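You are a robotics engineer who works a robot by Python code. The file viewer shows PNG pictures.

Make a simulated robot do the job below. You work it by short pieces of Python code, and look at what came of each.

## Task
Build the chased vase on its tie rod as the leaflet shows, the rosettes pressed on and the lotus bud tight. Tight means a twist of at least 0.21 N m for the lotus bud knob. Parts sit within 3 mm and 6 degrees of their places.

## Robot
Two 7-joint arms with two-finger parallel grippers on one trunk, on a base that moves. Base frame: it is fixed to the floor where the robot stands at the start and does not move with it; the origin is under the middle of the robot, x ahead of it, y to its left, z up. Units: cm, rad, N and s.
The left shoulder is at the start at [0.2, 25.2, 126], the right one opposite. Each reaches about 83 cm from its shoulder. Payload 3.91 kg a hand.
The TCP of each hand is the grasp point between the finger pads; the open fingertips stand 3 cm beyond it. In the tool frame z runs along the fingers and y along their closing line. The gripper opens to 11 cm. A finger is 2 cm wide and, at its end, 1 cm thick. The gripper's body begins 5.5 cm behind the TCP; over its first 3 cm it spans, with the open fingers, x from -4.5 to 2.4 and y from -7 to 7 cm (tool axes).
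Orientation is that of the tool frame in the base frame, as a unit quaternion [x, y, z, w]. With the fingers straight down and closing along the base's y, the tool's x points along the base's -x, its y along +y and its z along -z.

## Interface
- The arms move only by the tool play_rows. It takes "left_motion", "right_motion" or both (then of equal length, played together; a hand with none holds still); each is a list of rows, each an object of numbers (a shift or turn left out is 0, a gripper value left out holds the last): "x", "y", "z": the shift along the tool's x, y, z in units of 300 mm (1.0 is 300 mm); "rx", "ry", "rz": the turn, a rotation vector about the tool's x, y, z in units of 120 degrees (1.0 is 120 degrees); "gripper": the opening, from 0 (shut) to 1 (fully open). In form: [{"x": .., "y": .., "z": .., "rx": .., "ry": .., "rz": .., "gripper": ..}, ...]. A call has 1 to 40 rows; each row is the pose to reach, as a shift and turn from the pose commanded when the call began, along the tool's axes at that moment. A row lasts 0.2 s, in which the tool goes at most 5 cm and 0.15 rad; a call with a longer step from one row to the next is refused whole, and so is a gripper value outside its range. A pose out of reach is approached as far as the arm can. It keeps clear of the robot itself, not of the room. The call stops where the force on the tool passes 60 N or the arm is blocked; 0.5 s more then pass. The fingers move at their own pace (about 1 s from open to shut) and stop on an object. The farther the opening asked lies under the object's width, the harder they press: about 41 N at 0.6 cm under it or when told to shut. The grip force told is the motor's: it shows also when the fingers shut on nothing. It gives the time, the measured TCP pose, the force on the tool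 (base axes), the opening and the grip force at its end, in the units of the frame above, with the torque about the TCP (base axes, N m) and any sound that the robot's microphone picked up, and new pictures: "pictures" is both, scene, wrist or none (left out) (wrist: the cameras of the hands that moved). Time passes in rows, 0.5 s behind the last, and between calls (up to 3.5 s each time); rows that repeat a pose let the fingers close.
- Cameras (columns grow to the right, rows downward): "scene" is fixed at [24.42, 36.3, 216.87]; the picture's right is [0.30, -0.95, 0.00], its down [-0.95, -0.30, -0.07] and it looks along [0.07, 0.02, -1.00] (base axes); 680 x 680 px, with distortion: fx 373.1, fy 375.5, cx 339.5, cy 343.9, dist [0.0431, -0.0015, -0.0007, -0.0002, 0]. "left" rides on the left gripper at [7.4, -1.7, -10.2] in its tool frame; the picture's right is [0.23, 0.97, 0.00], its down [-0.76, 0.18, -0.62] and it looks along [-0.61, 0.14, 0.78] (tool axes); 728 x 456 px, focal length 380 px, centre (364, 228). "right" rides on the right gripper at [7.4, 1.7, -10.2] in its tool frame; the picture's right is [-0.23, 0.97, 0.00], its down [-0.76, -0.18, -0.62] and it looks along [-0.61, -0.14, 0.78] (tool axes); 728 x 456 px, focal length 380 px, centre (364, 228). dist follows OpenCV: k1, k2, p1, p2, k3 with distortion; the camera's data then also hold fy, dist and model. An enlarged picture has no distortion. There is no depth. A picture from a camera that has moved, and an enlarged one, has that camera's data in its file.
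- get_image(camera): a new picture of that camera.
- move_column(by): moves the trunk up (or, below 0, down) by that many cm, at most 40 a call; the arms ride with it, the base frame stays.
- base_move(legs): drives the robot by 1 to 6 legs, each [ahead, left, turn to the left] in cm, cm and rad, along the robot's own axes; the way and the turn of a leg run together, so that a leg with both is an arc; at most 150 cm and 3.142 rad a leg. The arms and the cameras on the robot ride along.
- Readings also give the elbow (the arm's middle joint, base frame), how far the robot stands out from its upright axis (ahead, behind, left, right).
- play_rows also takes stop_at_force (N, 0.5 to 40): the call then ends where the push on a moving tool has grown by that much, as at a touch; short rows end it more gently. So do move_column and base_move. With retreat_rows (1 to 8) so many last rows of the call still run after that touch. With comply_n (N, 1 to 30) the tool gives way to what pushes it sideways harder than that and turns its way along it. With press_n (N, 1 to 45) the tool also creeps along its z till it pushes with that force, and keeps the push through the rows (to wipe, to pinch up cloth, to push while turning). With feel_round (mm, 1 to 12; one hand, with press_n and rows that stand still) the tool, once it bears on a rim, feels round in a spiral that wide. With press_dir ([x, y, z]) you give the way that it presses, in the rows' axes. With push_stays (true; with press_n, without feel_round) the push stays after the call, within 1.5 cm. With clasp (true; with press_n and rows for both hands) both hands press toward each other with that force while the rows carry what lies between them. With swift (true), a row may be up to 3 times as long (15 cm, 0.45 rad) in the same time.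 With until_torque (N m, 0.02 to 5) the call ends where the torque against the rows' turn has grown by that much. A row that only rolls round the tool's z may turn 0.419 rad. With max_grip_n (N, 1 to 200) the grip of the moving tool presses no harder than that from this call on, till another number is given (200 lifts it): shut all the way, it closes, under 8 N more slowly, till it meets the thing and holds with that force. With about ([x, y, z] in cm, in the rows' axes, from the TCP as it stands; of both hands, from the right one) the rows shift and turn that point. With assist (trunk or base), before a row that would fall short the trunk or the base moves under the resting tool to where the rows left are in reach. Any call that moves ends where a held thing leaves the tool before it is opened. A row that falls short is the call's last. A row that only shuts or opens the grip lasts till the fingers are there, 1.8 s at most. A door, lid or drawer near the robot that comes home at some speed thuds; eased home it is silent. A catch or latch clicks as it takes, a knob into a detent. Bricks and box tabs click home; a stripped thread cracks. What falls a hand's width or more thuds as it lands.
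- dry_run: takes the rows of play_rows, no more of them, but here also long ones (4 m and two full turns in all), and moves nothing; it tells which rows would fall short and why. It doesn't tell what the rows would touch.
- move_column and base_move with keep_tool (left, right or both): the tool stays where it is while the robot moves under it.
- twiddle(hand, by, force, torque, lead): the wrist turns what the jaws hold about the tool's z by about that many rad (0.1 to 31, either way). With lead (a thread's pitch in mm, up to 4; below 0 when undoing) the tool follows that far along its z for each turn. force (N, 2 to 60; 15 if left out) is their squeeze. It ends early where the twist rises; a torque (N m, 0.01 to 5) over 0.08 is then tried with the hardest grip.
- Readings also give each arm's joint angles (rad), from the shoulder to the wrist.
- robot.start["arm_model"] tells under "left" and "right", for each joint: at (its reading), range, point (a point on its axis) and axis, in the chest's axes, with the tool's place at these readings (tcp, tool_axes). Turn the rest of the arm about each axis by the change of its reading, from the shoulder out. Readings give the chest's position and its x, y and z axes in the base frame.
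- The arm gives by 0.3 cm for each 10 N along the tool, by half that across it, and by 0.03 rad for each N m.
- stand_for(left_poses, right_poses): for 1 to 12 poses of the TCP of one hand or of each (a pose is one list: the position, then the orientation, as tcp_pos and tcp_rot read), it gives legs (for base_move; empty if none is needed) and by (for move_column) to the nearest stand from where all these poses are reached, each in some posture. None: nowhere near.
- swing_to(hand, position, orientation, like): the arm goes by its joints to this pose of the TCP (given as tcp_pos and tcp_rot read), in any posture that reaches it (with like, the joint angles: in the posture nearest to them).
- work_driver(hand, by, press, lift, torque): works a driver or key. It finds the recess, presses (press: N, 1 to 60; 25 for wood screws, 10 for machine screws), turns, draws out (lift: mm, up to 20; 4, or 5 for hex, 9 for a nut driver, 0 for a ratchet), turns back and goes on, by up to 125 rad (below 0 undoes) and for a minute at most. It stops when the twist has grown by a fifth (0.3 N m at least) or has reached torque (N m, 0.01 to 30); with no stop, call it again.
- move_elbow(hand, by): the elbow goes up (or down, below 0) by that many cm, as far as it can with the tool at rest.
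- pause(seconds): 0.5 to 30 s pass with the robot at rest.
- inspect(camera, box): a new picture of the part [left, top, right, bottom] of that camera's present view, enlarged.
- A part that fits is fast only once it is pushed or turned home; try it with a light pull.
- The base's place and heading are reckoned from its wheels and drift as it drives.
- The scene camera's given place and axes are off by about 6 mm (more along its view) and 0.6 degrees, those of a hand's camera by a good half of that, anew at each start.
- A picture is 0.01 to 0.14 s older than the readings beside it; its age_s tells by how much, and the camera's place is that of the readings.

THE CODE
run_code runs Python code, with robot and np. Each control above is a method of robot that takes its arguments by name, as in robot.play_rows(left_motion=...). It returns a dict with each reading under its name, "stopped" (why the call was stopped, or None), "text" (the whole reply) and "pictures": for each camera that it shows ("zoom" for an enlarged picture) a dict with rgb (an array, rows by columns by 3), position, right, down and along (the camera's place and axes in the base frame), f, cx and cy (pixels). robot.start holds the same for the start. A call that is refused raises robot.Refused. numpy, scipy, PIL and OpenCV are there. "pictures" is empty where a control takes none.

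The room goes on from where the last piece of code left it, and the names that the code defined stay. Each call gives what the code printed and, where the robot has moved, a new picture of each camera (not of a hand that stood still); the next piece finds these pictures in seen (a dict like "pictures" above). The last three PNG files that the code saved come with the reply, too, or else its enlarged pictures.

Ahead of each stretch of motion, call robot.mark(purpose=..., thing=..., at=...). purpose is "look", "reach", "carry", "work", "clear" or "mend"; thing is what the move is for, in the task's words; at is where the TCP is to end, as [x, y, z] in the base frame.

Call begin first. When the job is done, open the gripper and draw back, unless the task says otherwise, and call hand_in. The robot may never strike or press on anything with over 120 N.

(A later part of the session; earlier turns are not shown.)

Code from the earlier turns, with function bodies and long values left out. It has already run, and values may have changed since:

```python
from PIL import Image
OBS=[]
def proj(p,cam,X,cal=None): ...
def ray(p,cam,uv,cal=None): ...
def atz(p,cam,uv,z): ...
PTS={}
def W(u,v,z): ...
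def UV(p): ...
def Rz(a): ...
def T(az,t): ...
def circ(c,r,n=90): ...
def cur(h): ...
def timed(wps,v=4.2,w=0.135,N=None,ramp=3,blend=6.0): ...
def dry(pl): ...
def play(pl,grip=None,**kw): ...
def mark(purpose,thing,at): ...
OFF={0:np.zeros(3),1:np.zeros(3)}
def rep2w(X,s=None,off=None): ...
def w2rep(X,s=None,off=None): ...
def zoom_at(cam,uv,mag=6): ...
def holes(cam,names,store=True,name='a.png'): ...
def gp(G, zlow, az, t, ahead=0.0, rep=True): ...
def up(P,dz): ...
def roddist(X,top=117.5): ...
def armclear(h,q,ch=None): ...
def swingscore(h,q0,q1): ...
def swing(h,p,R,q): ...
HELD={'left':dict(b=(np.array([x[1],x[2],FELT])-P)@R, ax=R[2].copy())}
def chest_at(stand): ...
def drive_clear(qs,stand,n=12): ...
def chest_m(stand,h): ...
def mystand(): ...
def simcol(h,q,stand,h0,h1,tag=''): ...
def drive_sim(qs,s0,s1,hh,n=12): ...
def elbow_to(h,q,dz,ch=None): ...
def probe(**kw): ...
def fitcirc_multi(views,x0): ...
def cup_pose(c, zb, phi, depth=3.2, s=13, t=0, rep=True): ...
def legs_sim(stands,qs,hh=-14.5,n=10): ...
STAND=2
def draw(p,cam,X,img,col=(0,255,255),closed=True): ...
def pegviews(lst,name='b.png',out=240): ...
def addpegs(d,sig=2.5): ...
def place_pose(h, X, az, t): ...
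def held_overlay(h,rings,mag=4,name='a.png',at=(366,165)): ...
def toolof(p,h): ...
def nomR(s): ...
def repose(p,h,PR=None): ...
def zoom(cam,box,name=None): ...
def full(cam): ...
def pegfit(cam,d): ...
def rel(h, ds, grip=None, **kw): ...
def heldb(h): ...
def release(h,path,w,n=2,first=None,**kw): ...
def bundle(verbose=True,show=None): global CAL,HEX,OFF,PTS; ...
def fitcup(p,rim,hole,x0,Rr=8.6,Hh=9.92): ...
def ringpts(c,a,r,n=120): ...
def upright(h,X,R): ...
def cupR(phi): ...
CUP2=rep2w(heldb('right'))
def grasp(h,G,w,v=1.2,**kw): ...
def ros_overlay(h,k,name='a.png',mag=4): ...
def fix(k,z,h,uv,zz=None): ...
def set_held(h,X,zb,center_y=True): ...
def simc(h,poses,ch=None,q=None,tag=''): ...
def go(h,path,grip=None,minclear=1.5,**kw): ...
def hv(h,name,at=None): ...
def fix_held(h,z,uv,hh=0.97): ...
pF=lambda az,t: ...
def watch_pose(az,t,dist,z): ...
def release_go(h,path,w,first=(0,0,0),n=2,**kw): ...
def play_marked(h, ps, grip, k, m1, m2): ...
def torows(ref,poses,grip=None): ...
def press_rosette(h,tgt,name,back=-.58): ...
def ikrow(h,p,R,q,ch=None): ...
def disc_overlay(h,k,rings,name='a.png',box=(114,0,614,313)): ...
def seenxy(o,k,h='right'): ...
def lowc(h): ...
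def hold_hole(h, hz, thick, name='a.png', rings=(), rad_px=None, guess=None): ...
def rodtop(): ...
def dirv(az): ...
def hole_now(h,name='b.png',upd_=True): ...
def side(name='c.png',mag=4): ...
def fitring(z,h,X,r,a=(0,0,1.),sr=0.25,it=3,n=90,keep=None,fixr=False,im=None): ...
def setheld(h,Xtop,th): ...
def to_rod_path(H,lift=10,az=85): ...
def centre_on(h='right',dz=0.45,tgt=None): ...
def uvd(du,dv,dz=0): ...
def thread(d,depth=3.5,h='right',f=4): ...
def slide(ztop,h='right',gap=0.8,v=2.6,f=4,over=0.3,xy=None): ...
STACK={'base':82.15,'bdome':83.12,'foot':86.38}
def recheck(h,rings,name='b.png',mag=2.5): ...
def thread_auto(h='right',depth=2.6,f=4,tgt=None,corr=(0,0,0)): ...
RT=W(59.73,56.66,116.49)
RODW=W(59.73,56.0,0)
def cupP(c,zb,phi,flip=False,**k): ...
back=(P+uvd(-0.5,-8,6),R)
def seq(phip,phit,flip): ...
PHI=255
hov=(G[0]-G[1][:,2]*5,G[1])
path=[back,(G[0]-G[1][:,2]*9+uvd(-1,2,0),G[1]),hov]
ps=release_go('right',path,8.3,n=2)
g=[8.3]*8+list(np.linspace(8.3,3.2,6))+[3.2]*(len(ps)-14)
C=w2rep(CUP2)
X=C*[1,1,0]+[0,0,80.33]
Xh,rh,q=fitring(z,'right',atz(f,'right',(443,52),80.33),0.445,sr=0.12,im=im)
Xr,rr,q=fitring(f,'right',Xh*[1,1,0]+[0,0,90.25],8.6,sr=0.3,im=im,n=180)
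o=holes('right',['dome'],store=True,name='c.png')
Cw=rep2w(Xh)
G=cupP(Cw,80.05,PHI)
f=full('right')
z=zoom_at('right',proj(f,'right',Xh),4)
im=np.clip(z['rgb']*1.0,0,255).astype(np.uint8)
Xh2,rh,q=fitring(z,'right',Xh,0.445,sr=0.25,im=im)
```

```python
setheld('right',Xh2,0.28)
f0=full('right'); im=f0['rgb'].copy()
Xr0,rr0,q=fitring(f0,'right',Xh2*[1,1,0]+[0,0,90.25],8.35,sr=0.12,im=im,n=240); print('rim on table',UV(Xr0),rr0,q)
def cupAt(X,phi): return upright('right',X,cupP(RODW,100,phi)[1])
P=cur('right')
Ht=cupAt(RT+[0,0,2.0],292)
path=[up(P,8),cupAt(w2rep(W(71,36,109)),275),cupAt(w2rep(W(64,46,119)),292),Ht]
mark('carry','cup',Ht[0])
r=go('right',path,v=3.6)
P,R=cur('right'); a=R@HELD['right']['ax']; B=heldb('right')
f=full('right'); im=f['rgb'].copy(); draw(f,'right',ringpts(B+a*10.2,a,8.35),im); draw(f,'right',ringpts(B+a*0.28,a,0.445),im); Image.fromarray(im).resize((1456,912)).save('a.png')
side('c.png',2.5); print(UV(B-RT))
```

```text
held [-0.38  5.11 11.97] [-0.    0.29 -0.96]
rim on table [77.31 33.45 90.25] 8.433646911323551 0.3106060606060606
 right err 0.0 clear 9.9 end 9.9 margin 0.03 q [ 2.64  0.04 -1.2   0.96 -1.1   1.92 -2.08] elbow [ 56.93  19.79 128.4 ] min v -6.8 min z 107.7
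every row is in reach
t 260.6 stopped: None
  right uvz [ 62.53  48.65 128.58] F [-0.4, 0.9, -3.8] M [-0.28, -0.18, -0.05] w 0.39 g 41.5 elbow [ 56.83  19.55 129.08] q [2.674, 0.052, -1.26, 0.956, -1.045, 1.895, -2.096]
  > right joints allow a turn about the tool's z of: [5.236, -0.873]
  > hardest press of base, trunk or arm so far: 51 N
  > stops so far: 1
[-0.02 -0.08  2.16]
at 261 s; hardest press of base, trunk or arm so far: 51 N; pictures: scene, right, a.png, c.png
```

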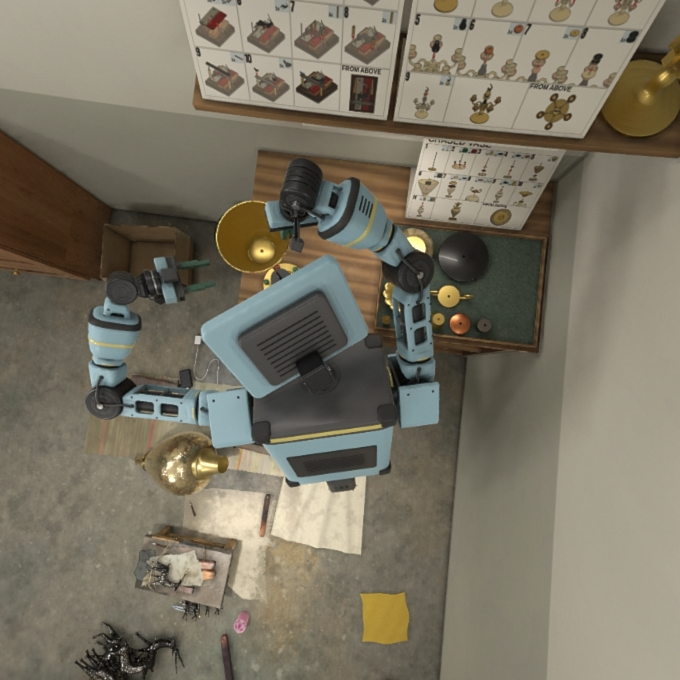

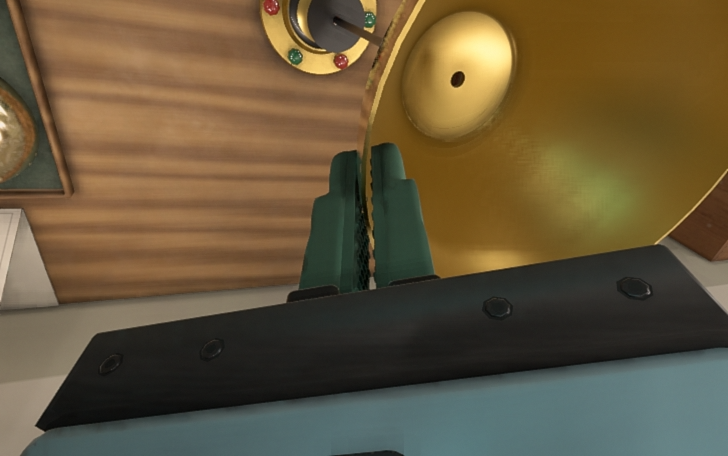

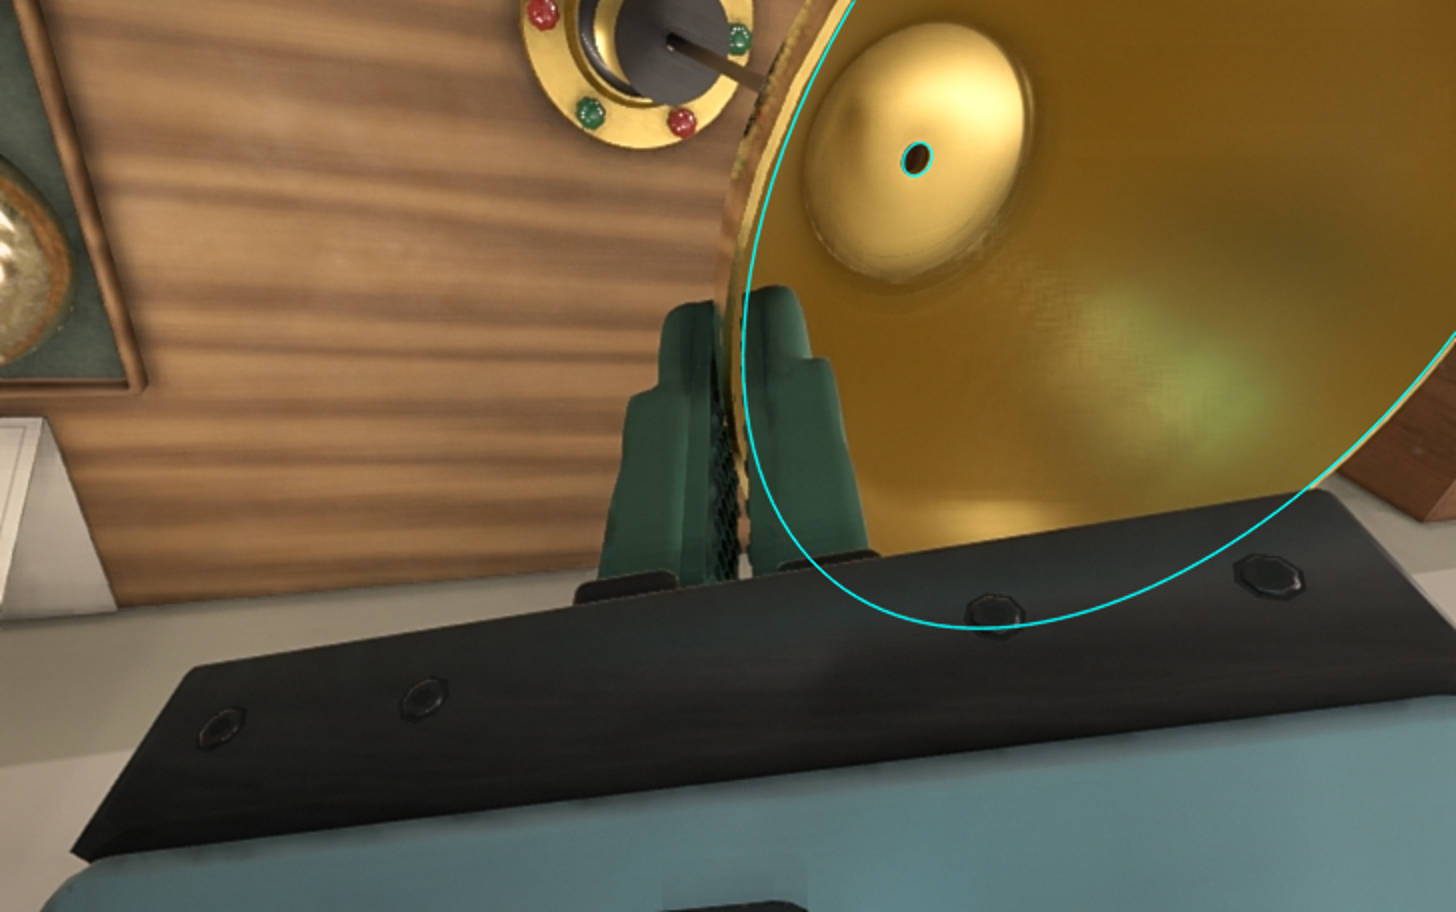

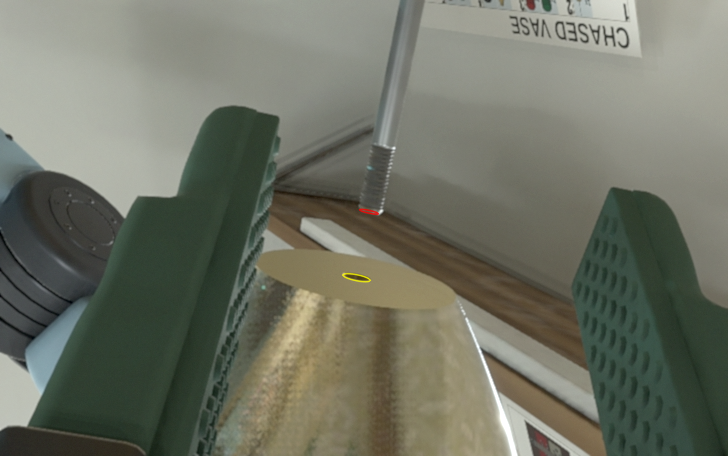

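```python
z=zoom_at('right',(350,35),5); im=np.clip(z['rgb']*1.3,0,255).astype(np.uint8)
for zz in(89.62,95,100,105): draw(z,'right',circ(RT*[1,1,0]+[0,0,zz],0.4),im)
draw(z,'right',circ(RT*[1,1,0]+[0,0,89.62],3.51),im)
Image.fromarray(im).save('a.png')
z=zoom_at('right',proj(f,'right',B+a*0.28),5); im=z['rgb'].copy(); X,rh,q=fitring(z,'right',B+a*0.28,0.445,a=a,sr=0.12,im=im); print(UV(X-B-a*0.28),rh,q); Image.fromarray(im).save('b.png')
fl=full('left'); z=zoom_at('left',proj(fl,'left',RT+[0,0,1]),5); im=np.clip(z['rgb'].astype(float)**0.75*4.5,0,255).astype(np.uint8)
draw(z,'left',ringpts(B,a,0.445),im,(255,255,0)); draw(z,'left',circ(RT,0.3),im,(255,0,0)); draw(z,'left',ringpts(B,a,3.5),im,(255,255,0)); Image.fromarray(im).save('c.png')
```

```text
[ 0.01 -0.04  0.  ] 0.45330498843158684 1.0
at 261 s; hardest press of base, trunk or arm so far: 51 N; pictures: a.png, b.png, c.png
```

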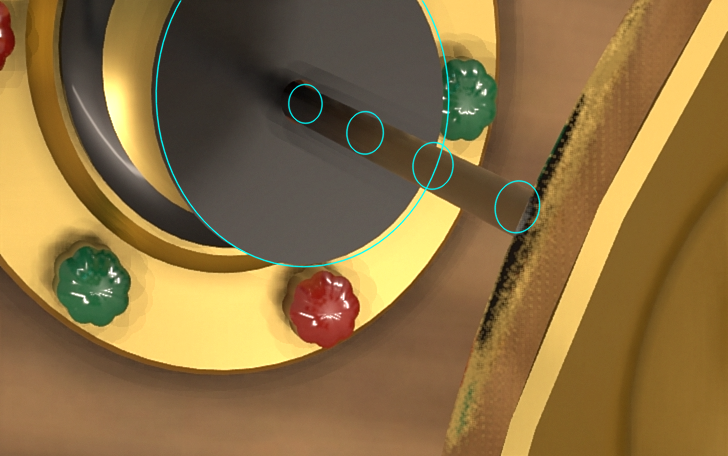

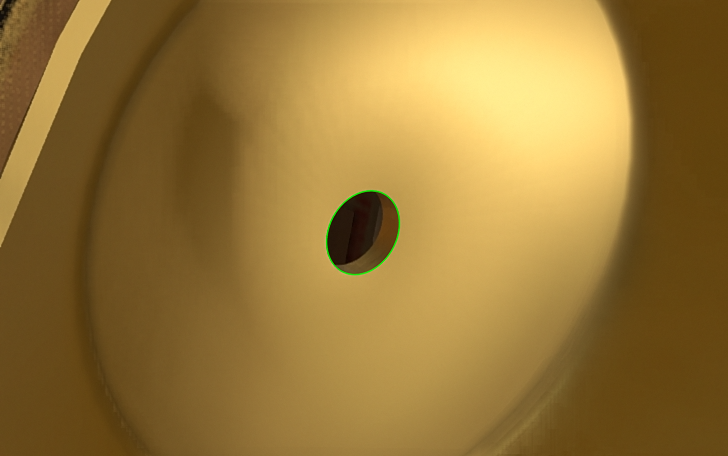

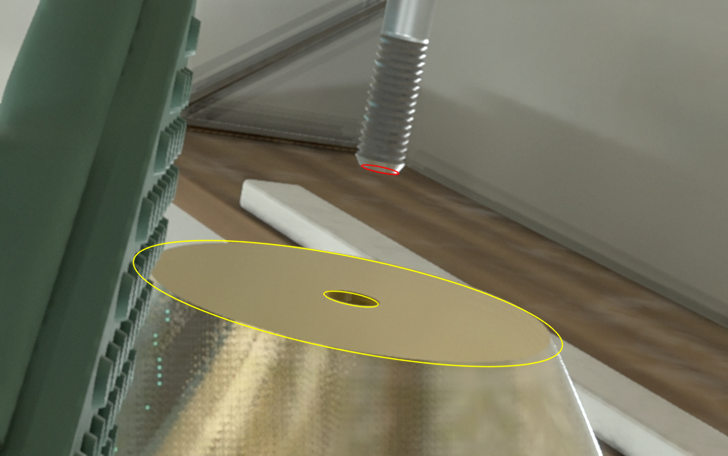

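```python
P,R=cur('right'); HELD['right']['b']=HELD['right']['b']+(X-B-a*0.28)@R
r=thread_auto(depth=2.5,f=3.5); side('c.png',3)
```

```text
t 263.3 stopped: None
  right uvz [ 62.62  48.74 124.  ] F [0.5, 0.3, -4.5] M [-0.29, -0.19, -0.01] w 0.39 g 41.0 elbow [ 58.55  17.49 126.45] q [2.583, 0.127, -1.272, 1.161, -1.072, 1.801, -2.025]
  > right joints allow a turn about the tool's z of: [5.236, -1.047]
  > hardest press of base, trunk or arm so far: 51 N
  > stops so far: 1
off [ 0.09 -0.02 -2.42]
at 263 s; hardest press of base, trunk or arm so far: 51 N; pictures: scene, right, c.png
```

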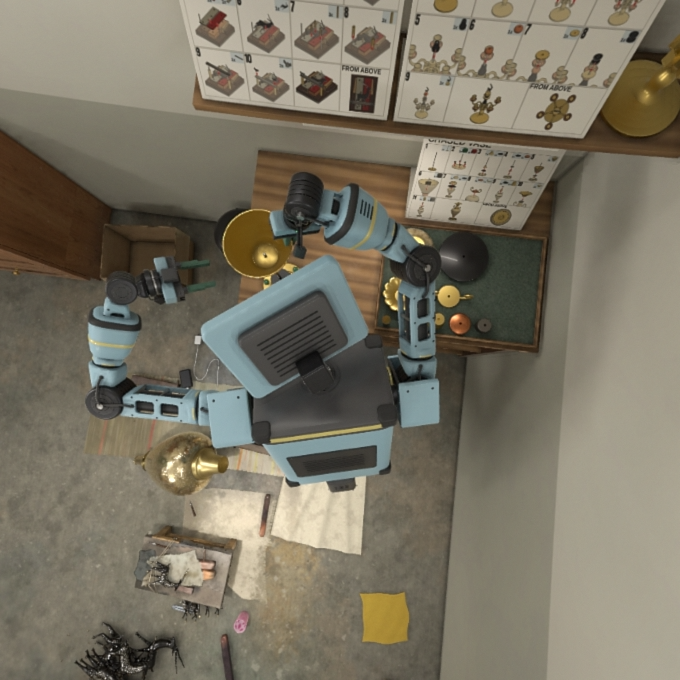

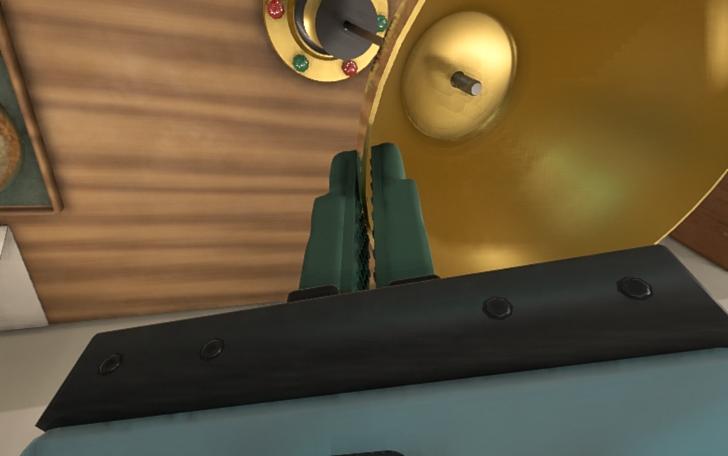

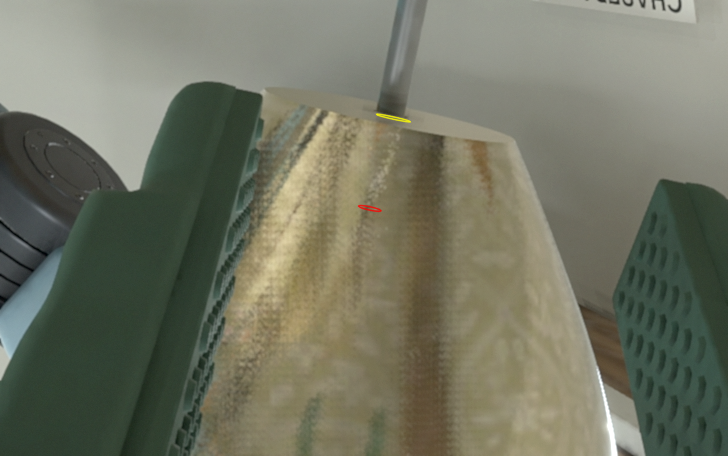

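```python
r=slide(STACK['dish'],xy=W(59.76,56.65,0),v=2.4,f=4.5,over=0.35)
```

```text
right err 0.0 clear 1.4 end 1.4 margin 0.21 q [ 2.22  0.3  -1.48  1.66 -1.34  1.41 -1.9 ] elbow [ 63.42  12.97 114.42] min v 13.0 min z 114.4
every row is in reach
t 267.0 stopped: None
  right uvz [ 62.45  48.77 100.53] F [1.6, -2.6, -4.1] M [-0.43, -0.32, -0.02] w 0.39 g 41.1 elbow [ 63.19  12.91 115.05] q [2.224, 0.297, -1.491, 1.655, -1.333, 1.398, -1.909]
  > right joints allow a turn about the tool's z of: [5.585, -1.047]
  > hardest press of base, trunk or arm so far: 51 N
  > stops so far: 1
[59.62 56.65 90.58]
t 268.4 stopped: stopped in row 4 (right hand): the force on the tool changed by as much as was asked; the commanded pose now lies on the row's line, as far along as the tool got
  right uvz [62.58 48.64 99.9 ] F [-0.1, -1.2, -3.0] M [-0.33, -0.18, 0.04] w 0.39 g 40.8 elbow [ 63.73  13.   114.4 ] q [2.211, 0.304, -1.494, 1.665, -1.346, 1.386, -1.911]
  > right joints allow a turn about the tool's z of: [5.585, -1.047]
  > hardest press of base, trunk or arm so far: 51 N
  > stops so far: 1
  > stopped in row 4 (right hand): the force on the tool changed by as much as was asked; the commanded pose now lies on the row's line, as far along as the tool got
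[59.76 56.55 89.98]
at 268 s; hardest press of base, trunk or arm so far: 51 N; pictures: scene, right
```

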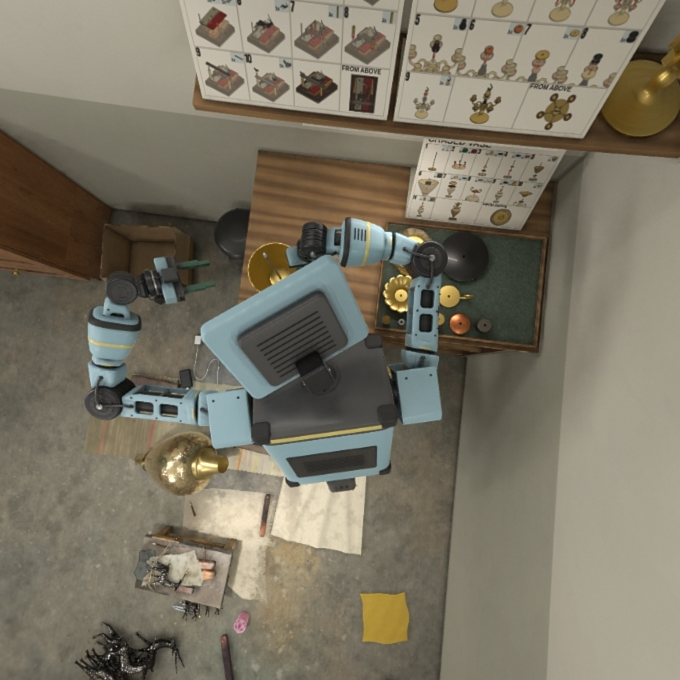

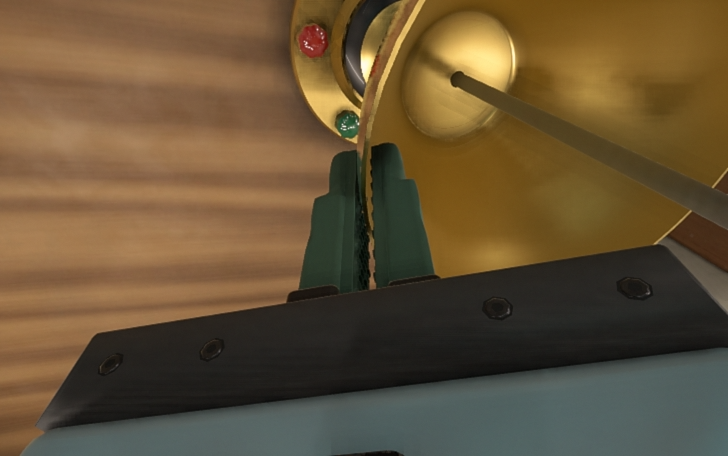

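```python
r=rel('right',[[0,0.03,-0.15],[0,0.05,-0.3]]); print(UV(heldb('right')))
```

```text
t 268.9 stopped: None
  right uvz [62.59 48.61 99.87] F [1.3, -4.3, 1.7] M [-0.26, -0.07, 0.1] w 0.39 g 41.0 elbow [ 63.56  12.58 114.65] q [2.208, 0.304, -1.494, 1.663, -1.347, 1.384, -1.913]
  > right joints allow a turn about the tool's z of: [5.585, -1.047]
  > hardest press of base, trunk or arm so far: 51 N
  > stops so far: 1
[59.77 56.56 89.98]
at 269 s; hardest press of base, trunk or arm so far: 51 N; pictures: scene
```

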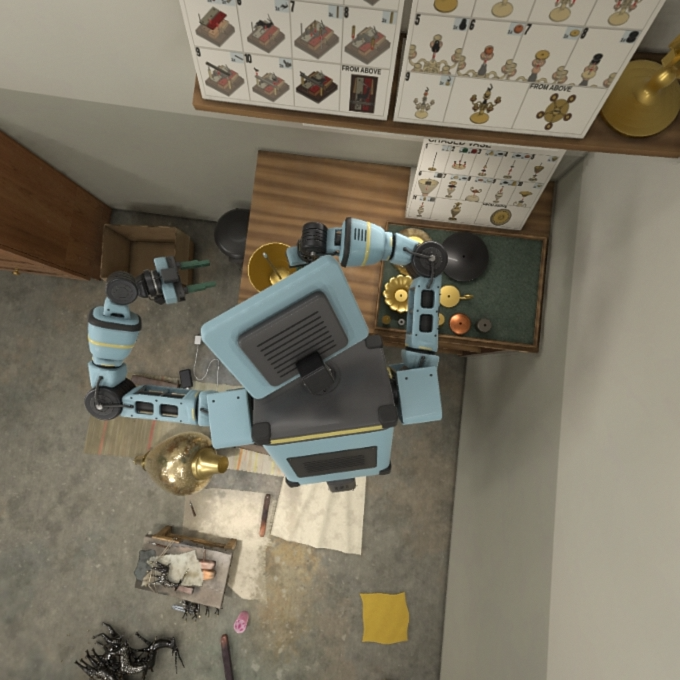

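```python
P,R=cur('right'); out=(P-R[:,2]*6,R)
TW=-39
def wpose(X,zlow,az): return gp(X,zlow,az,TW,ahead=0.15)
for azp in(150,165,180,195):
  for azr in(255,):
    Gw=wpose(PTS['weight'],83.35,azp); Hw=wpose(RODW,117.5+2.65,azr); Bw=wpose(RODW,94.8,azr)
    a=timed([cur('right'),out,(w2rep(W(68,30,104)),T(205,-25)),(w2rep(W(68,2,99)),T(195,-28)),(w2rep(W(59,-15,94)),T(azp+8,-36)),up(Gw,3),Gw])
    b=timed([Gw,(Gw[0]+uvd(1,0,5),Gw[1]),(w2rep(W(62,-14,99)),T(azp+10,-38)),(w2rep(W(70,12,109)),T(215,-39)),(Hw[0]-14*dirv(azr-180)+uvd(1,0,1),Hw[1]),Hw]); c=timed([Hw,Bw])
    print('---',azp,azr,len(a),len(b),len(c))
    q=simc('right',a); q=simc('right',b,q=q); q=simc('right',c,q=q); dry({'right':a+b+c})
```

```text
--- 150 255 23 26 10
 right err 1.2 clear 1.7 end 45.9 margin 0.0 q [ 2.18  2.48 -2.    2.51 -2.5   1.01 -2.09] elbow [ 12.17 -16.5  106.64] min v -21.9 min z 110.8
 right err 1.15 clear 6.1 end 6.1 margin 0.0 q [ 2.41  0.13 -1.09  1.55 -1.54  1.47 -2.68] elbow [ 60.79  17.54 122.22] min v -21.9 min z 111.3
 right err 0.01 clear 0.9 end 0.9 margin 0.33 q [ 2.    0.26 -1.41  1.92 -2.    1.17 -2.5 ] elbow [ 63.41  14.09 107.79] min v 14.1 min z 107.8
right hand would fall short: row 14, 15, 16, 17, 18, 31, 32, 33, 34, 35, 36, 37, 38 (row 14: joint 4 at its end (1 is at the shoulder); short by 0.6 cm and 0.017 rad; another posture of the arm reaches the last pose; with assist the robot looks for a place from which the rows are in reach)
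--- 165 255 23 26 10
 right err 0.01 clear 1.7 end 45.9 margin 0.0 q [ 2.16  2.56 -1.96  2.46 -2.27  0.81 -2.51] elbow [ 10.04 -15.07 107.18] min v -21.9 min z 111.0
 right err 0.01 clear 6.1 end 6.1 margin 0.01 q [ 2.47  0.16 -1.17  1.55 -1.48  1.4  -2.68] elbow [ 60.32  16.62 123.73] min v -22.0 min z 111.6
 right err 0.01 clear 0.9 end 0.9 margin 0.33 q [ 2.08  0.27 -1.49  1.92 -1.96  1.09 -2.47] elbow [ 63.52  13.84 110.15] min v 13.8 min z 110.1
right hand would fall short: row 31, 32, 33, 34, 35, 36, 37, 38 (row 31: the arm would meet the robot's body; short by 7.1 cm and 0.0 rad; another posture of the arm reaches the last pose; with assist the robot looks for a place from which the rows are in reach)
--- 180 255 23 26 10
 right err 0.01 clear 1.7 end 45.9 margin 0.0 q [ 1.96  2.52 -1.9   2.36 -1.92  0.54 -2.95] elbow [ 11.08 -15.9  112.55] min v -21.9 min z 111.0
 right err 0.15 clear 6.1 end 6.1 margin 0.0 q [ 2.38  0.12 -1.05  1.55 -1.57  1.5  -2.68] elbow [ 60.99  18.1  121.36] min v -21.8 min z 110.8
 right err 0.01 clear 0.9 end 0.9 margin 0.33 q [ 1.95  0.25 -1.37  1.92 -2.02  1.21 -2.52] elbow [ 63.27  14.3  106.48] min v 14.3 min z 106.5
right hand would fall short: row 31, 32, 33, 34, 35, 36, 37, 38 (row 31: the arm would meet the robot's body; short by 7.1 cm and 0.0 rad; another posture of the arm reaches the last pose; with assist the robot looks for a place from which the rows are in reach)
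--- 195 255 23 26 10
 right err 3.94 clear 1.7 end 45.9 margin 0.0 q [ 0.81  2.34 -1.6   2.24 -1.83 -0.42 -2.89] elbow [ 30.71 -15.39 130.21] min v -21.9 min z 111.0
 right err 16.45 clear 11.0 end 11.0 margin 0.0 q [ 0.12  2.56  0.82  2.13 -2.86 -0.25 -0.96] elbow [ 47.05  -1.07 136.27] min v -14.9 min z 136.3
 right err 16.36 clear 5.6 end 6.1 margin 0.0 q [-0.76  2.56  1.32  2.05 -1.84  0.78 -2.31] elbow [ 61.63   3.34 118.18] min v -1.0 min z 118.2
right hand would fall short: row 12, 13, 14, 15, 16, 17, 18, 19, 20, 21, 31, 32, 33, 34, 35, 36, 37, 38 (row 12: joint 7 at its end (1 is at the shoulder); short by 1.0 cm and 0.017 rad; another posture of the arm reaches the last pose; with assist the robot looks for a place from which the rows are in reach)
at 269 s; hardest press of base, trunk or arm so far: 51 N; pictures: scene
```

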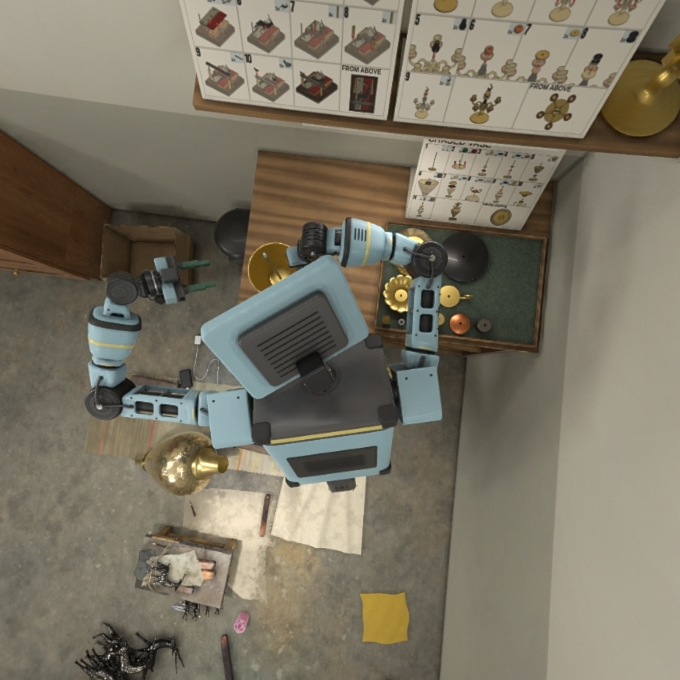

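```python
for azp in(172,):
  for azr,TW in((262,-39),(266,-39),(270,-39),(266,-42)):
    Gw=wpose(PTS['weight'],83.35,azp); Hw=wpose(RODW,117.5+2.65,azr); Bw=wpose(RODW,94.8,azr)
    a=timed([cur('right'),out,(w2rep(W(68,30,104)),T(205,-25)),(w2rep(W(68,2,99)),T(195,-28)),(w2rep(W(59,-15,94)),T(azp+3,-36)),up(Gw,3),Gw])
    b=timed([Gw,(Gw[0]+uvd(1,0,5),Gw[1]),(w2rep(W(62,-14,99)),T(azp+3,-38)),(w2rep(W(72,12,109)),T(215,-39)),(Hw[0]-14*dirv(azr-180)+uvd(2,0,0.5),Hw[1]),Hw]); c=timed([Hw,Bw])
    print('---',azp,azr,len(a),len(b),len(c))
    q=simc('right',a); q=simc('right',b,q=q); q=simc('right',c,q=q); dry({'right':a+b+c})
```

```text
--- 172 262 23 26 10
 right err 0.01 clear 1.7 end 45.9 margin 0.0 q [ 2.11  2.56 -1.94  2.41 -2.12  0.7  -2.72] elbow [  9.95 -15.13 108.64] min v -21.9 min z 111.0
 right err 0.01 clear 6.1 end 6.1 margin 0.01 q [ 2.43  0.16 -1.13  1.52 -1.43  1.4  -2.83] elbow [ 60.74  16.71 122.71] min v -21.9 min z 111.5
 right err 0.01 clear 0.8 end 0.8 margin 0.17 q [ 2.03  0.29 -1.44  1.89 -1.88  1.08 -2.67] elbow [ 63.52  13.33 108.78] min v 13.3 min z 108.8
every row is in reach
--- 172 266 23 26 10
 right err 0.01 clear 1.7 end 45.9 margin 0.0 q [ 2.11  2.56 -1.94  2.41 -2.12  0.7  -2.72] elbow [  9.95 -15.13 108.64] min v -21.9 min z 111.0
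 right err 0.01 clear 6.1 end 6.1 margin 0.01 q [ 2.42  0.16 -1.13  1.5  -1.39  1.4  -2.92] elbow [ 60.87  16.73 122.4 ] min v -21.9 min z 111.5
 right err 0.01 clear 0.8 end 0.8 margin 0.09 q [ 2.02  0.29 -1.43  1.87 -1.83  1.06 -2.78] elbow [ 63.51  13.13 108.4 ] min v 13.1 min z 108.4
every row is in reach
--- 172 270 23 26 10
 right err 0.01 clear 1.7 end 45.9 margin 0.0 q [ 2.11  2.56 -1.94  2.41 -2.12  0.7  -2.72] elbow [  9.95 -15.13 108.64] min v -21.9 min z 111.0
 right err 0.01 clear 6.1 end 6.1 margin 0.0 q [ 2.24  0.05 -0.86  1.47 -1.58  1.62 -2.99] elbow [ 61.6   20.36 117.34] min v -21.9 min z 111.5
 right err 0.01 clear 0.8 end 0.8 margin 0.02 q [ 1.75  0.22 -1.13  1.84 -1.93  1.32 -2.98] elbow [ 61.99  14.94 100.61] min v 14.9 min z 100.6
every row is in reach
--- 172 266 23 26 10
 right err 0.01 clear 1.7 end 45.9 margin 0.0 q [ 2.03  2.56 -1.96  2.42 -2.21  0.58 -2.63] elbow [  9.85 -15.1  110.57] min v -21.9 min z 111.0
 right err 0.01 clear 6.1 end 6.1 margin 0.0 q [ 2.33  0.15 -1.02  1.54 -1.5   1.44 -2.89] elbow [ 61.72  17.17 119.7 ] min v -21.8 min z 110.5
 right err 0.01 clear 1.4 end 1.4 margin 0.11 q [ 1.89  0.3  -1.31  1.9  -1.92  1.12 -2.81] elbow [ 63.08  12.77 104.5 ] min v 12.8 min z 104.5
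every row is in reach
at 269 s; hardest press of base, trunk or arm so far: 51 N; pictures: scene
```

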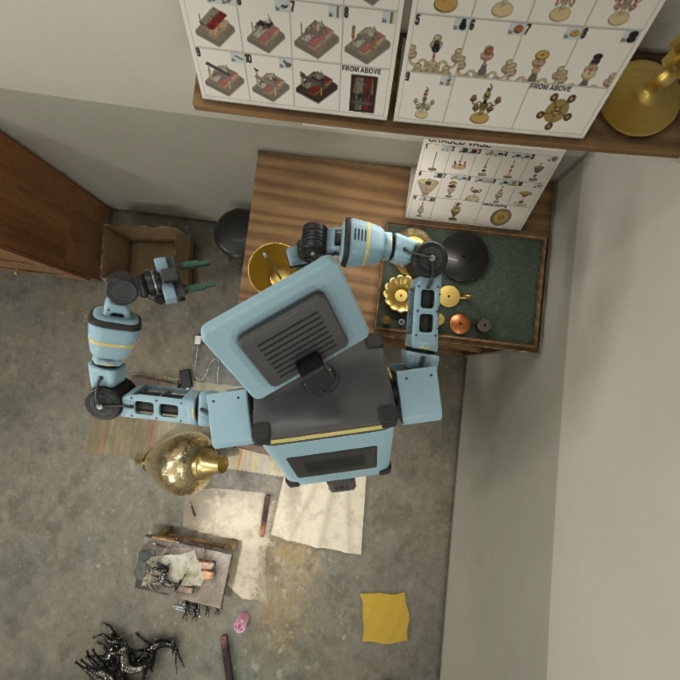

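```python
STACK['cup']=89.95
TW=-40; azp=172
def wpose(X,zlow,az): return gp(X,zlow,az,TW,ahead=0.15)
Gw=wpose(PTS['weight'],83.25,azp)
path=[out,(w2rep(W(68,30,105)),T(205,-25)),(w2rep(W(68,2,99)),T(195,-28)),(w2rep(W(59,-15,94)),T(azp+3,-36)),(Gw[0]+uvd(0.4,0,3),Gw[1])]
ps=release_go('right',path,2.6,first=(0.05,-0.1,0.05),n=2)
print([ (round(float(UV(p)[1])),round(float(min((p+R_@[s,0,3])[2] for s in(-1,1))),1)) for p,R_ in ps])
g=[2.6]*8+list(np.linspace(2.6,6.2,6))+[6.2]*(len(ps)-14)
mark('clear','cup',out[0]); mark('reach','grey weight',ps[-1][0])
r=play({'right':ps},{'right':g})
f=full('right'); X=w2rep(PTS['weight']); z=zoom_at('right',proj(f,'right',X-[0,0,0.6]),2.2); im=np.clip(z['rgb']*1.5,0,255).astype(np.uint8)
Xh,rh,q=fitring(z,'right',X,0.45,sr=0.35,im=im); print(UV(Xh),rh,q,UV(X))
Xe,re,q=fitring(z,'right',Xh,2.3,sr=0.3,im=im); print(UV(Xe),re,q); Image.fromarray(im).save('a.png')
```

```text
right err 0.01 clear 1.6 end 45.9 margin 0.0 q [ 2.05  2.57 -1.83  2.44 -2.04  0.71 -2.72] elbow [  9.87 -15.11 110.53] min v -21.9 min z 110.8
every row is in reach
[(48, 97.1), (48, 97.1), (48, 97.7), (48, 99.7), (46, 102.0), (42, 102.4), (39, 102.2), (35, 102.0), (30, 101.6), (26, 100.9), (22, 100.1), (18, 99.2), (14, 98.3), (10, 97.5), (6, 96.6), (2, 95.6), (-2, 94.6), (-5, 93.6), (-9, 92.6), (-12, 91.4), (-15, 89.6), (-15, 87.7), (-15, 86.6), (-15, 86.2)]
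t 274.2 stopped: None
  right uvz [ 51.79 -15.13  89.04] F [-0.5, 0.3, 0.0] M [0.01, 0.0, 0.02] w 6.23 g 0.0 elbow [ 10.28 -14.89 112.05] q [1.991, 2.567, -1.827, 2.449, -2.065, 0.653, -2.674]
  > right joints allow a turn about the tool's z of: [5.585, -1.222]
  > hardest press of base, trunk or arm so far: 51 N
  > stops so far: 1
[ 52.89 -15.49  84.2 ] 0.18227250757684357 0.5111111111111111 [ 52.95 -15.6   84.2 ]
[ 53.12 -15.72  84.2 ] 2.440177178239815 0.6555555555555556
at 274 s; hardest press of base, trunk or arm so far: 51 N; pictures: scene, right, a.png
```

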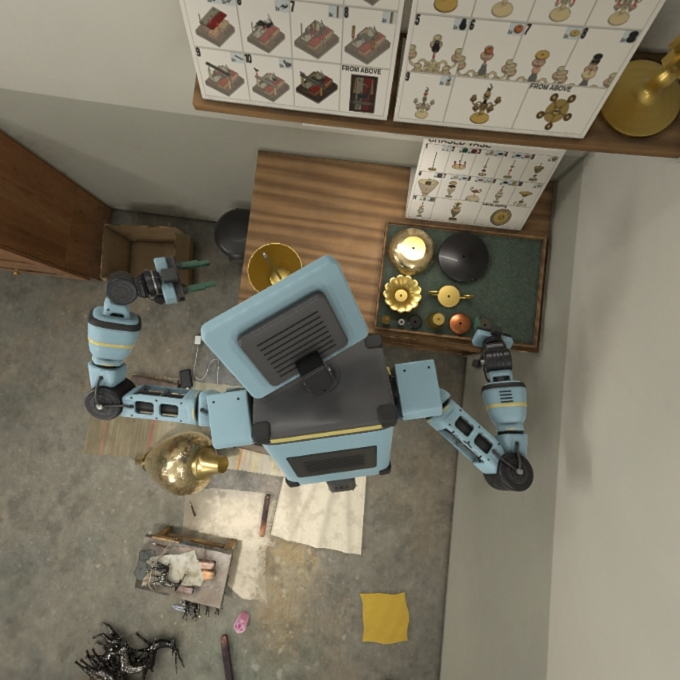

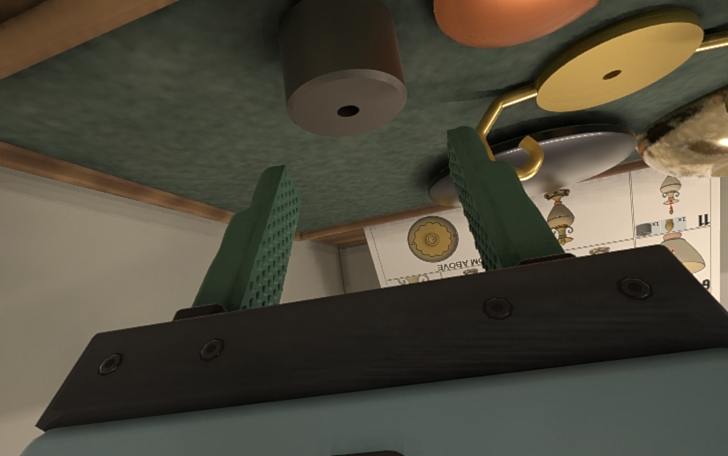

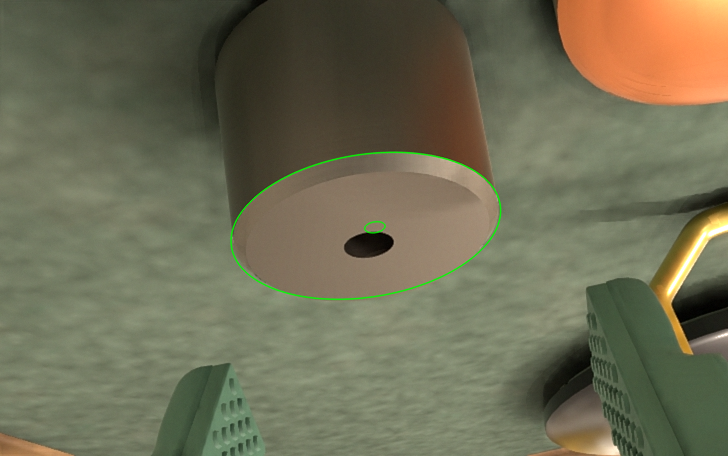

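```python
o=holes('right',['weight','handles'],store=True,name='c.png')
for k in o: seenxy(o,k)
zc,c=o['weight']
for hz in(84.0,84.16,84.3,84.45):
    Xh=atz(zc,'right',c,hz); X_,r_,q=fitring(zc,'right',Xh,0.445,sr=0.1); print(hz,UV(X_),round(r_,3),q)
VW=dict(full=full('right'),z1=zoom_at('right',(590,90),2.6),z2=zoom_at('right',(520,40),3))
Image.fromarray(np.clip(VW['z1']['rgb']*1.4,0,255).astype(np.uint8)).save('a.png')
bundle(show=['weight','handles','dome','big'])
```

```text
weight seen [ 53.07 -16.31  84.2 ] model [ 52.62 -16.12  84.2 ]
handles seen [62.5  -3.4  81.43] model [61.99 -3.46 81.43]
84.0 [ 53.75 -15.89  84.  ] 0.461 0.9
84.16 [ 53.47 -15.82  84.16] 0.452 0.8888888888888888
84.3 [ 53.22 -15.75  84.3 ] 0.444 0.9111111111111111
84.45 [ 52.96 -15.68  84.45] 0.435 0.9111111111111111
scene [-0.02 -0.15  1.65] [-0.1  -0.55  0.25] sd [0.22 0.23 0.11] [0.09 0.09 0.1 ]
left [-0.17 -0.08  0.28] [-0.17  0.2   0.16] sd [0.03 0.03 0.04] [0.1  0.08 0.07]
right [-0.25  0.03 -0.13] [-0.09  0.15  0.04] sd [0.03 0.03 0.04] [0.1  0.08 0.06]
off {0: ([0.0, 0.0], 0.0), 1: ([-0.24, -0.15], -0.01), 2: ([-0.06, -0.56], -0.29)} hex [59.75 55.92 81.81] 6.579 10.66
big [76.66 -7.07 82.49] [0.12 0.12 0.1 ]
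dome [76.77 11.53 85.33] [0.11 0.11 0.07]
handles [61.99 -3.47 81.48] [0.11 0.11 0.06]
weight [ 52.63 -16.13  84.26] [0.11 0.1  0.06]
rms 0.25 pose rms 0.044 []
at 274 s; hardest press of base, trunk or arm so far: 51 N; pictures: c.png, a.png
```

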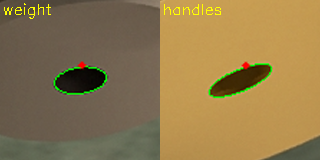

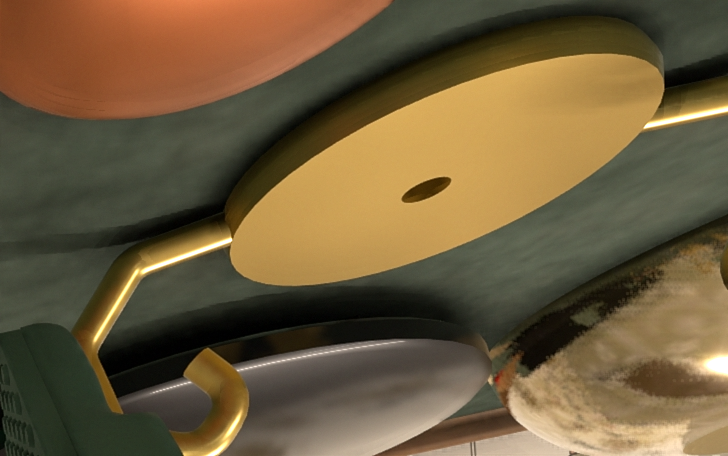

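```python
print(UV(w2rep(PTS['weight'])))
Xw=W(53.12,-15.72,84.33)
Gw=wpose(rep2w(Xw),83.2,azp); mark('reach','grey weight',Gw[0])
r=grasp('right',Gw,6.2)
f=full('right'); z=zoom_at('right',proj(f,'right',Xw-[0,0,1.2]),1.8); im=np.clip(z['rgb']*1.5,0,255).astype(np.uint8)
print('lowc',lowc('right'))
draw(z,'right',circ(Xw,0.445),im); draw(z,'right',circ(Xw-[0,0,0.25],2.43),im); draw(z,'right',circ(Xw*[1,1,0]+[0,0,80.85],2.43),im)
Image.fromarray(im).save('a.png')
```

```text
[ 53.   -15.62  84.26]
t 277.1 stopped: None
  right uvz [ 51.81 -15.5   86.08] F [-0.3, -1.6, 3.9] M [-0.03, 0.08, -0.03] w 4.72 g 40.8 elbow [ 12.37 -16.49 113.71] q [1.899, 2.494, -1.916, 2.403, -2.244, 0.524, -2.515]
  > right joints allow a turn about the tool's z of: [5.585, -1.222]
  > hardest press of base, trunk or arm so far: 51 N
  > stops so far: 1
  off [-0.01  0.05 -0.06] 0.24
lowc 83.13440870539286
at 277 s; hardest press of base, trunk or arm so far: 51 N; pictures: scene, right, a.png
```

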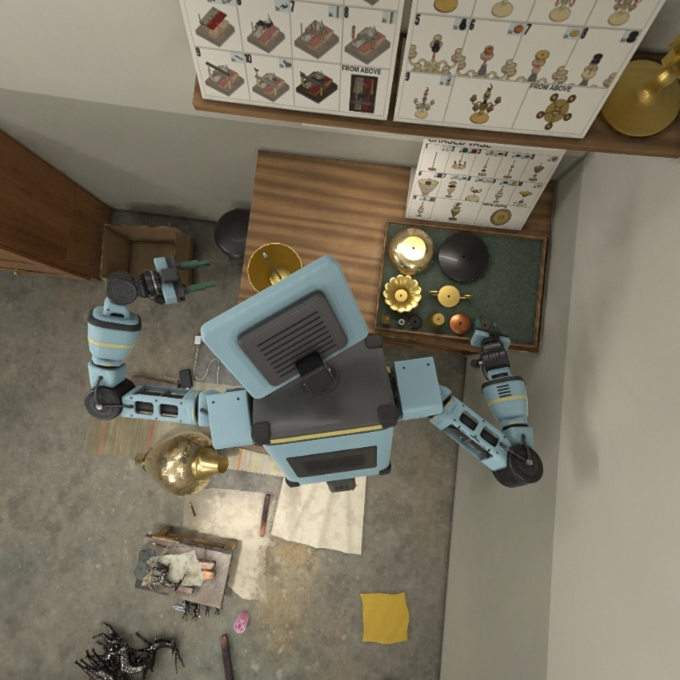

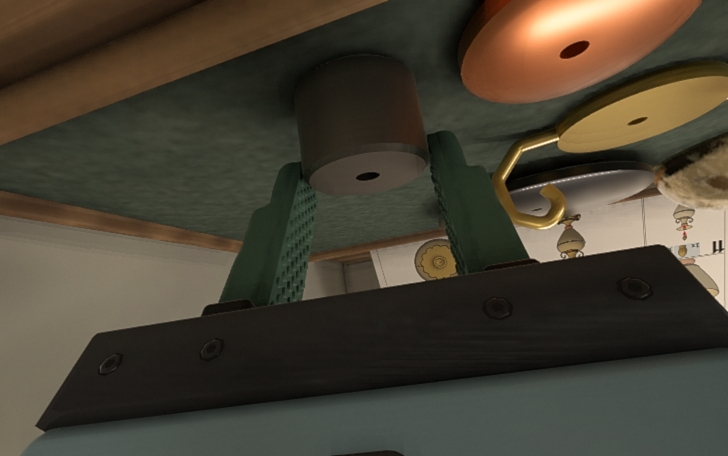

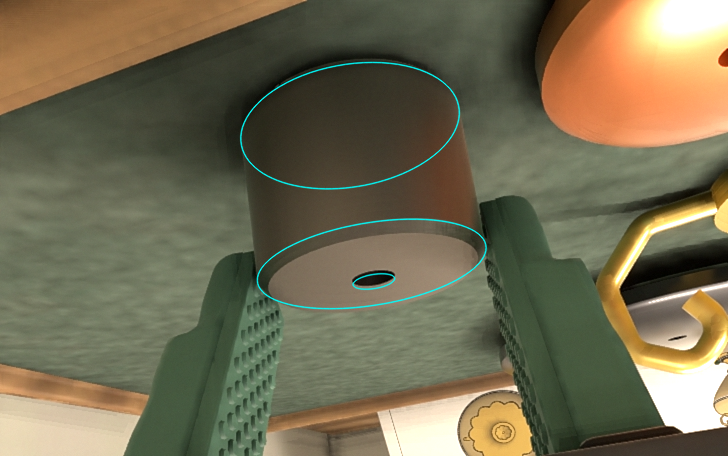

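```python
o2=holes('right',['weight','handles','copper','big'],store=False,name='c.png')
z2,c2=o2['weight']
C1,d1=ray(zc,'right',c); C2,d2=ray(z2,'right',c2)
A=np.array([d1,-d2]).T; t=np.linalg.lstsq(A,C2-C1,rcond=None)[0]; print('tri',UV(C1+d1*t[0]),UV(C2+d2*t[1]))
for hz in(84.2,84.3,84.4): print(hz,UV(atz(z2,'right',c2,hz)),fitring(z2,'right',atz(z2,'right',c2,hz),0.445,sr=0.1)[1:])
for k in('handles','copper'): OBS.append(('right',o2[k][0],k,o2[k][1],1.0))
VW['z3']=zoom_at('right',(600,170),3); VW['z4']=zoom_at('right',(580,50),2.6)
Image.fromarray(np.clip(VW['z3']['rgb']*1.4,0,255).astype(np.uint8)).save('a.png'); Image.fromarray(np.clip(VW['z4']['rgb']*1.4,0,255).astype(np.uint8)).save('b.png')
```

```text
tri [ 53.59 -15.85  84.07] [ 53.59 -15.85  84.07]
84.2 [ 53.25 -15.76  84.2 ] (np.float64(0.4505960786911293), 0.6555555555555556)
84.3 [ 52.98 -15.69  84.3 ] (np.float64(0.4418314914804409), 0.6555555555555556)
84.4 [ 52.71 -15.63  84.4 ] (np.float64(0.4329841230780171), 0.6666666666666666)
at 277 s; hardest press of base, trunk or arm so far: 51 N; pictures: c.png, a.png, b.png
```

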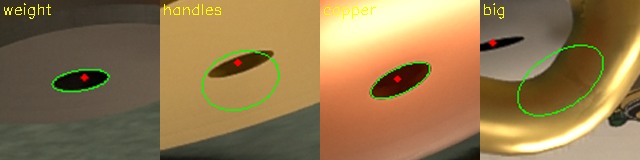

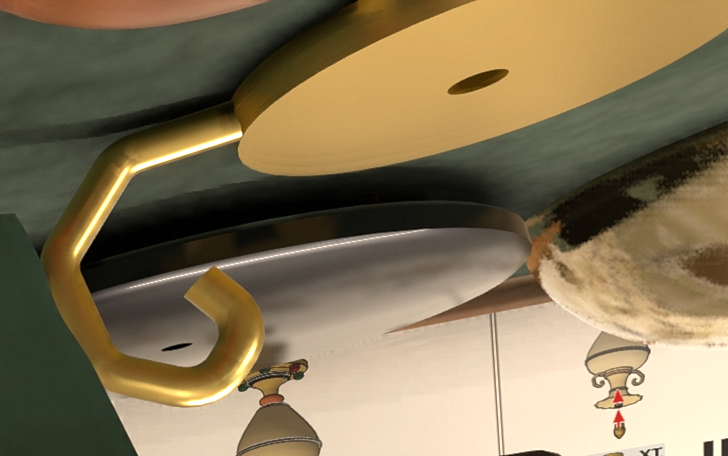

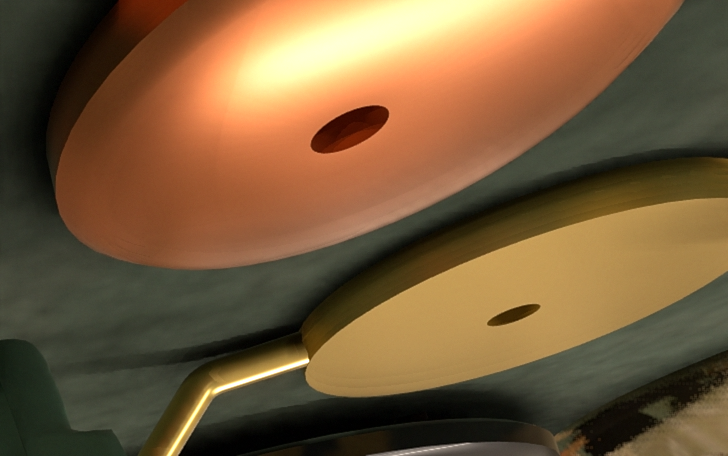

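```python
OBS[:]=[o_ for o_ in OBS if not(o_[2]=='handles' and o_[1] is o2['handles'][0])]
Xw=W(53.22,-15.75,84.21); setheld('right',Xw,3.44)
azr=264
Hw=upright('right',RT+[0,0,1.3],Rz(-OFF[STAND][2])@T(azr,TW)); P=cur('right')
path=[(P[0]+uvd(1,0,5),P[1]),(w2rep(W(62,-14,99)),T(azp+3,-39)),(w2rep(W(72,12,110)),T(215,-40)),(Hw[0]-14*dirv(azr-180)+uvd(2,0,0.5),Hw[1]),Hw]
mark('carry','grey weight',Hw[0])
r=go('right',path,v=3.8)
P,R=cur('right'); a=R@HELD['right']['ax']; B=heldb('right'); print(UV(B-RT),np.degrees(np.arccos(a[2])))
def two_views(rad,th,mag=(1.8,3.2)):
    P,R=cur('right'); a=R@HELD['right']['ax']; B=heldb('right'); out={}
    for cam,nm,m in(('right','a.png',mag[0]),('left','c.png',mag[1])):
        f=full(cam); z=zoom_at(cam,proj(f,cam,(B+RT)/2+[0,0,0.6]),m); im=np.clip(z['rgb'].astype(float)**0.8*3.3,0,255).astype(np.uint8)
        draw(z,cam,ringpts(B,a,0.445),im,(255,255,0)); draw(z,cam,ringpts(B,a,rad),im,(255,255,0)); draw(z,cam,ringpts(B+a*th,a,rad),im,(255,255,0)); draw(z,cam,circ(RT,0.3),im,(255,0,0)); draw(z,cam,circ(RT-[0,0,3],0.4),im,(255,0,0))
        Image.fromarray(im).save(nm); out[cam]=z
    return out
zz=two_views(2.43,3.2)
```

```text
held [ 2.3  -0.06  4.99] [-0.64 -0.   -0.77]
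 right err 0.01 clear 6.0 end 6.0 margin 0.06 q [ 2.27  0.08 -0.92  1.53 -1.6   1.58 -2.85] elbow [ 61.82  19.44 118.26] min v -21.4 min z 108.3
every row is in reach
t 283.2 stopped: None
  right uvz [ 59.73  55.3  122.85] F [-0.3, 0.4, -4.1] M [0.0, 0.01, -0.02] w 4.72 g 40.7 elbow [ 61.79  19.72 117.73] q [2.265, 0.072, -0.906, 1.524, -1.613, 1.592, -2.861]
  > right joints allow a turn about the tool's z of: [5.934, 0.0]
  > hardest press of base, trunk or arm so far: 51 N
  > stops so far: 1
[0.23 0.04 1.05] 0.24098140555512587
at 283 s; hardest press of base, trunk or arm so far: 51 N; pictures: scene, right, a.png, c.png
```

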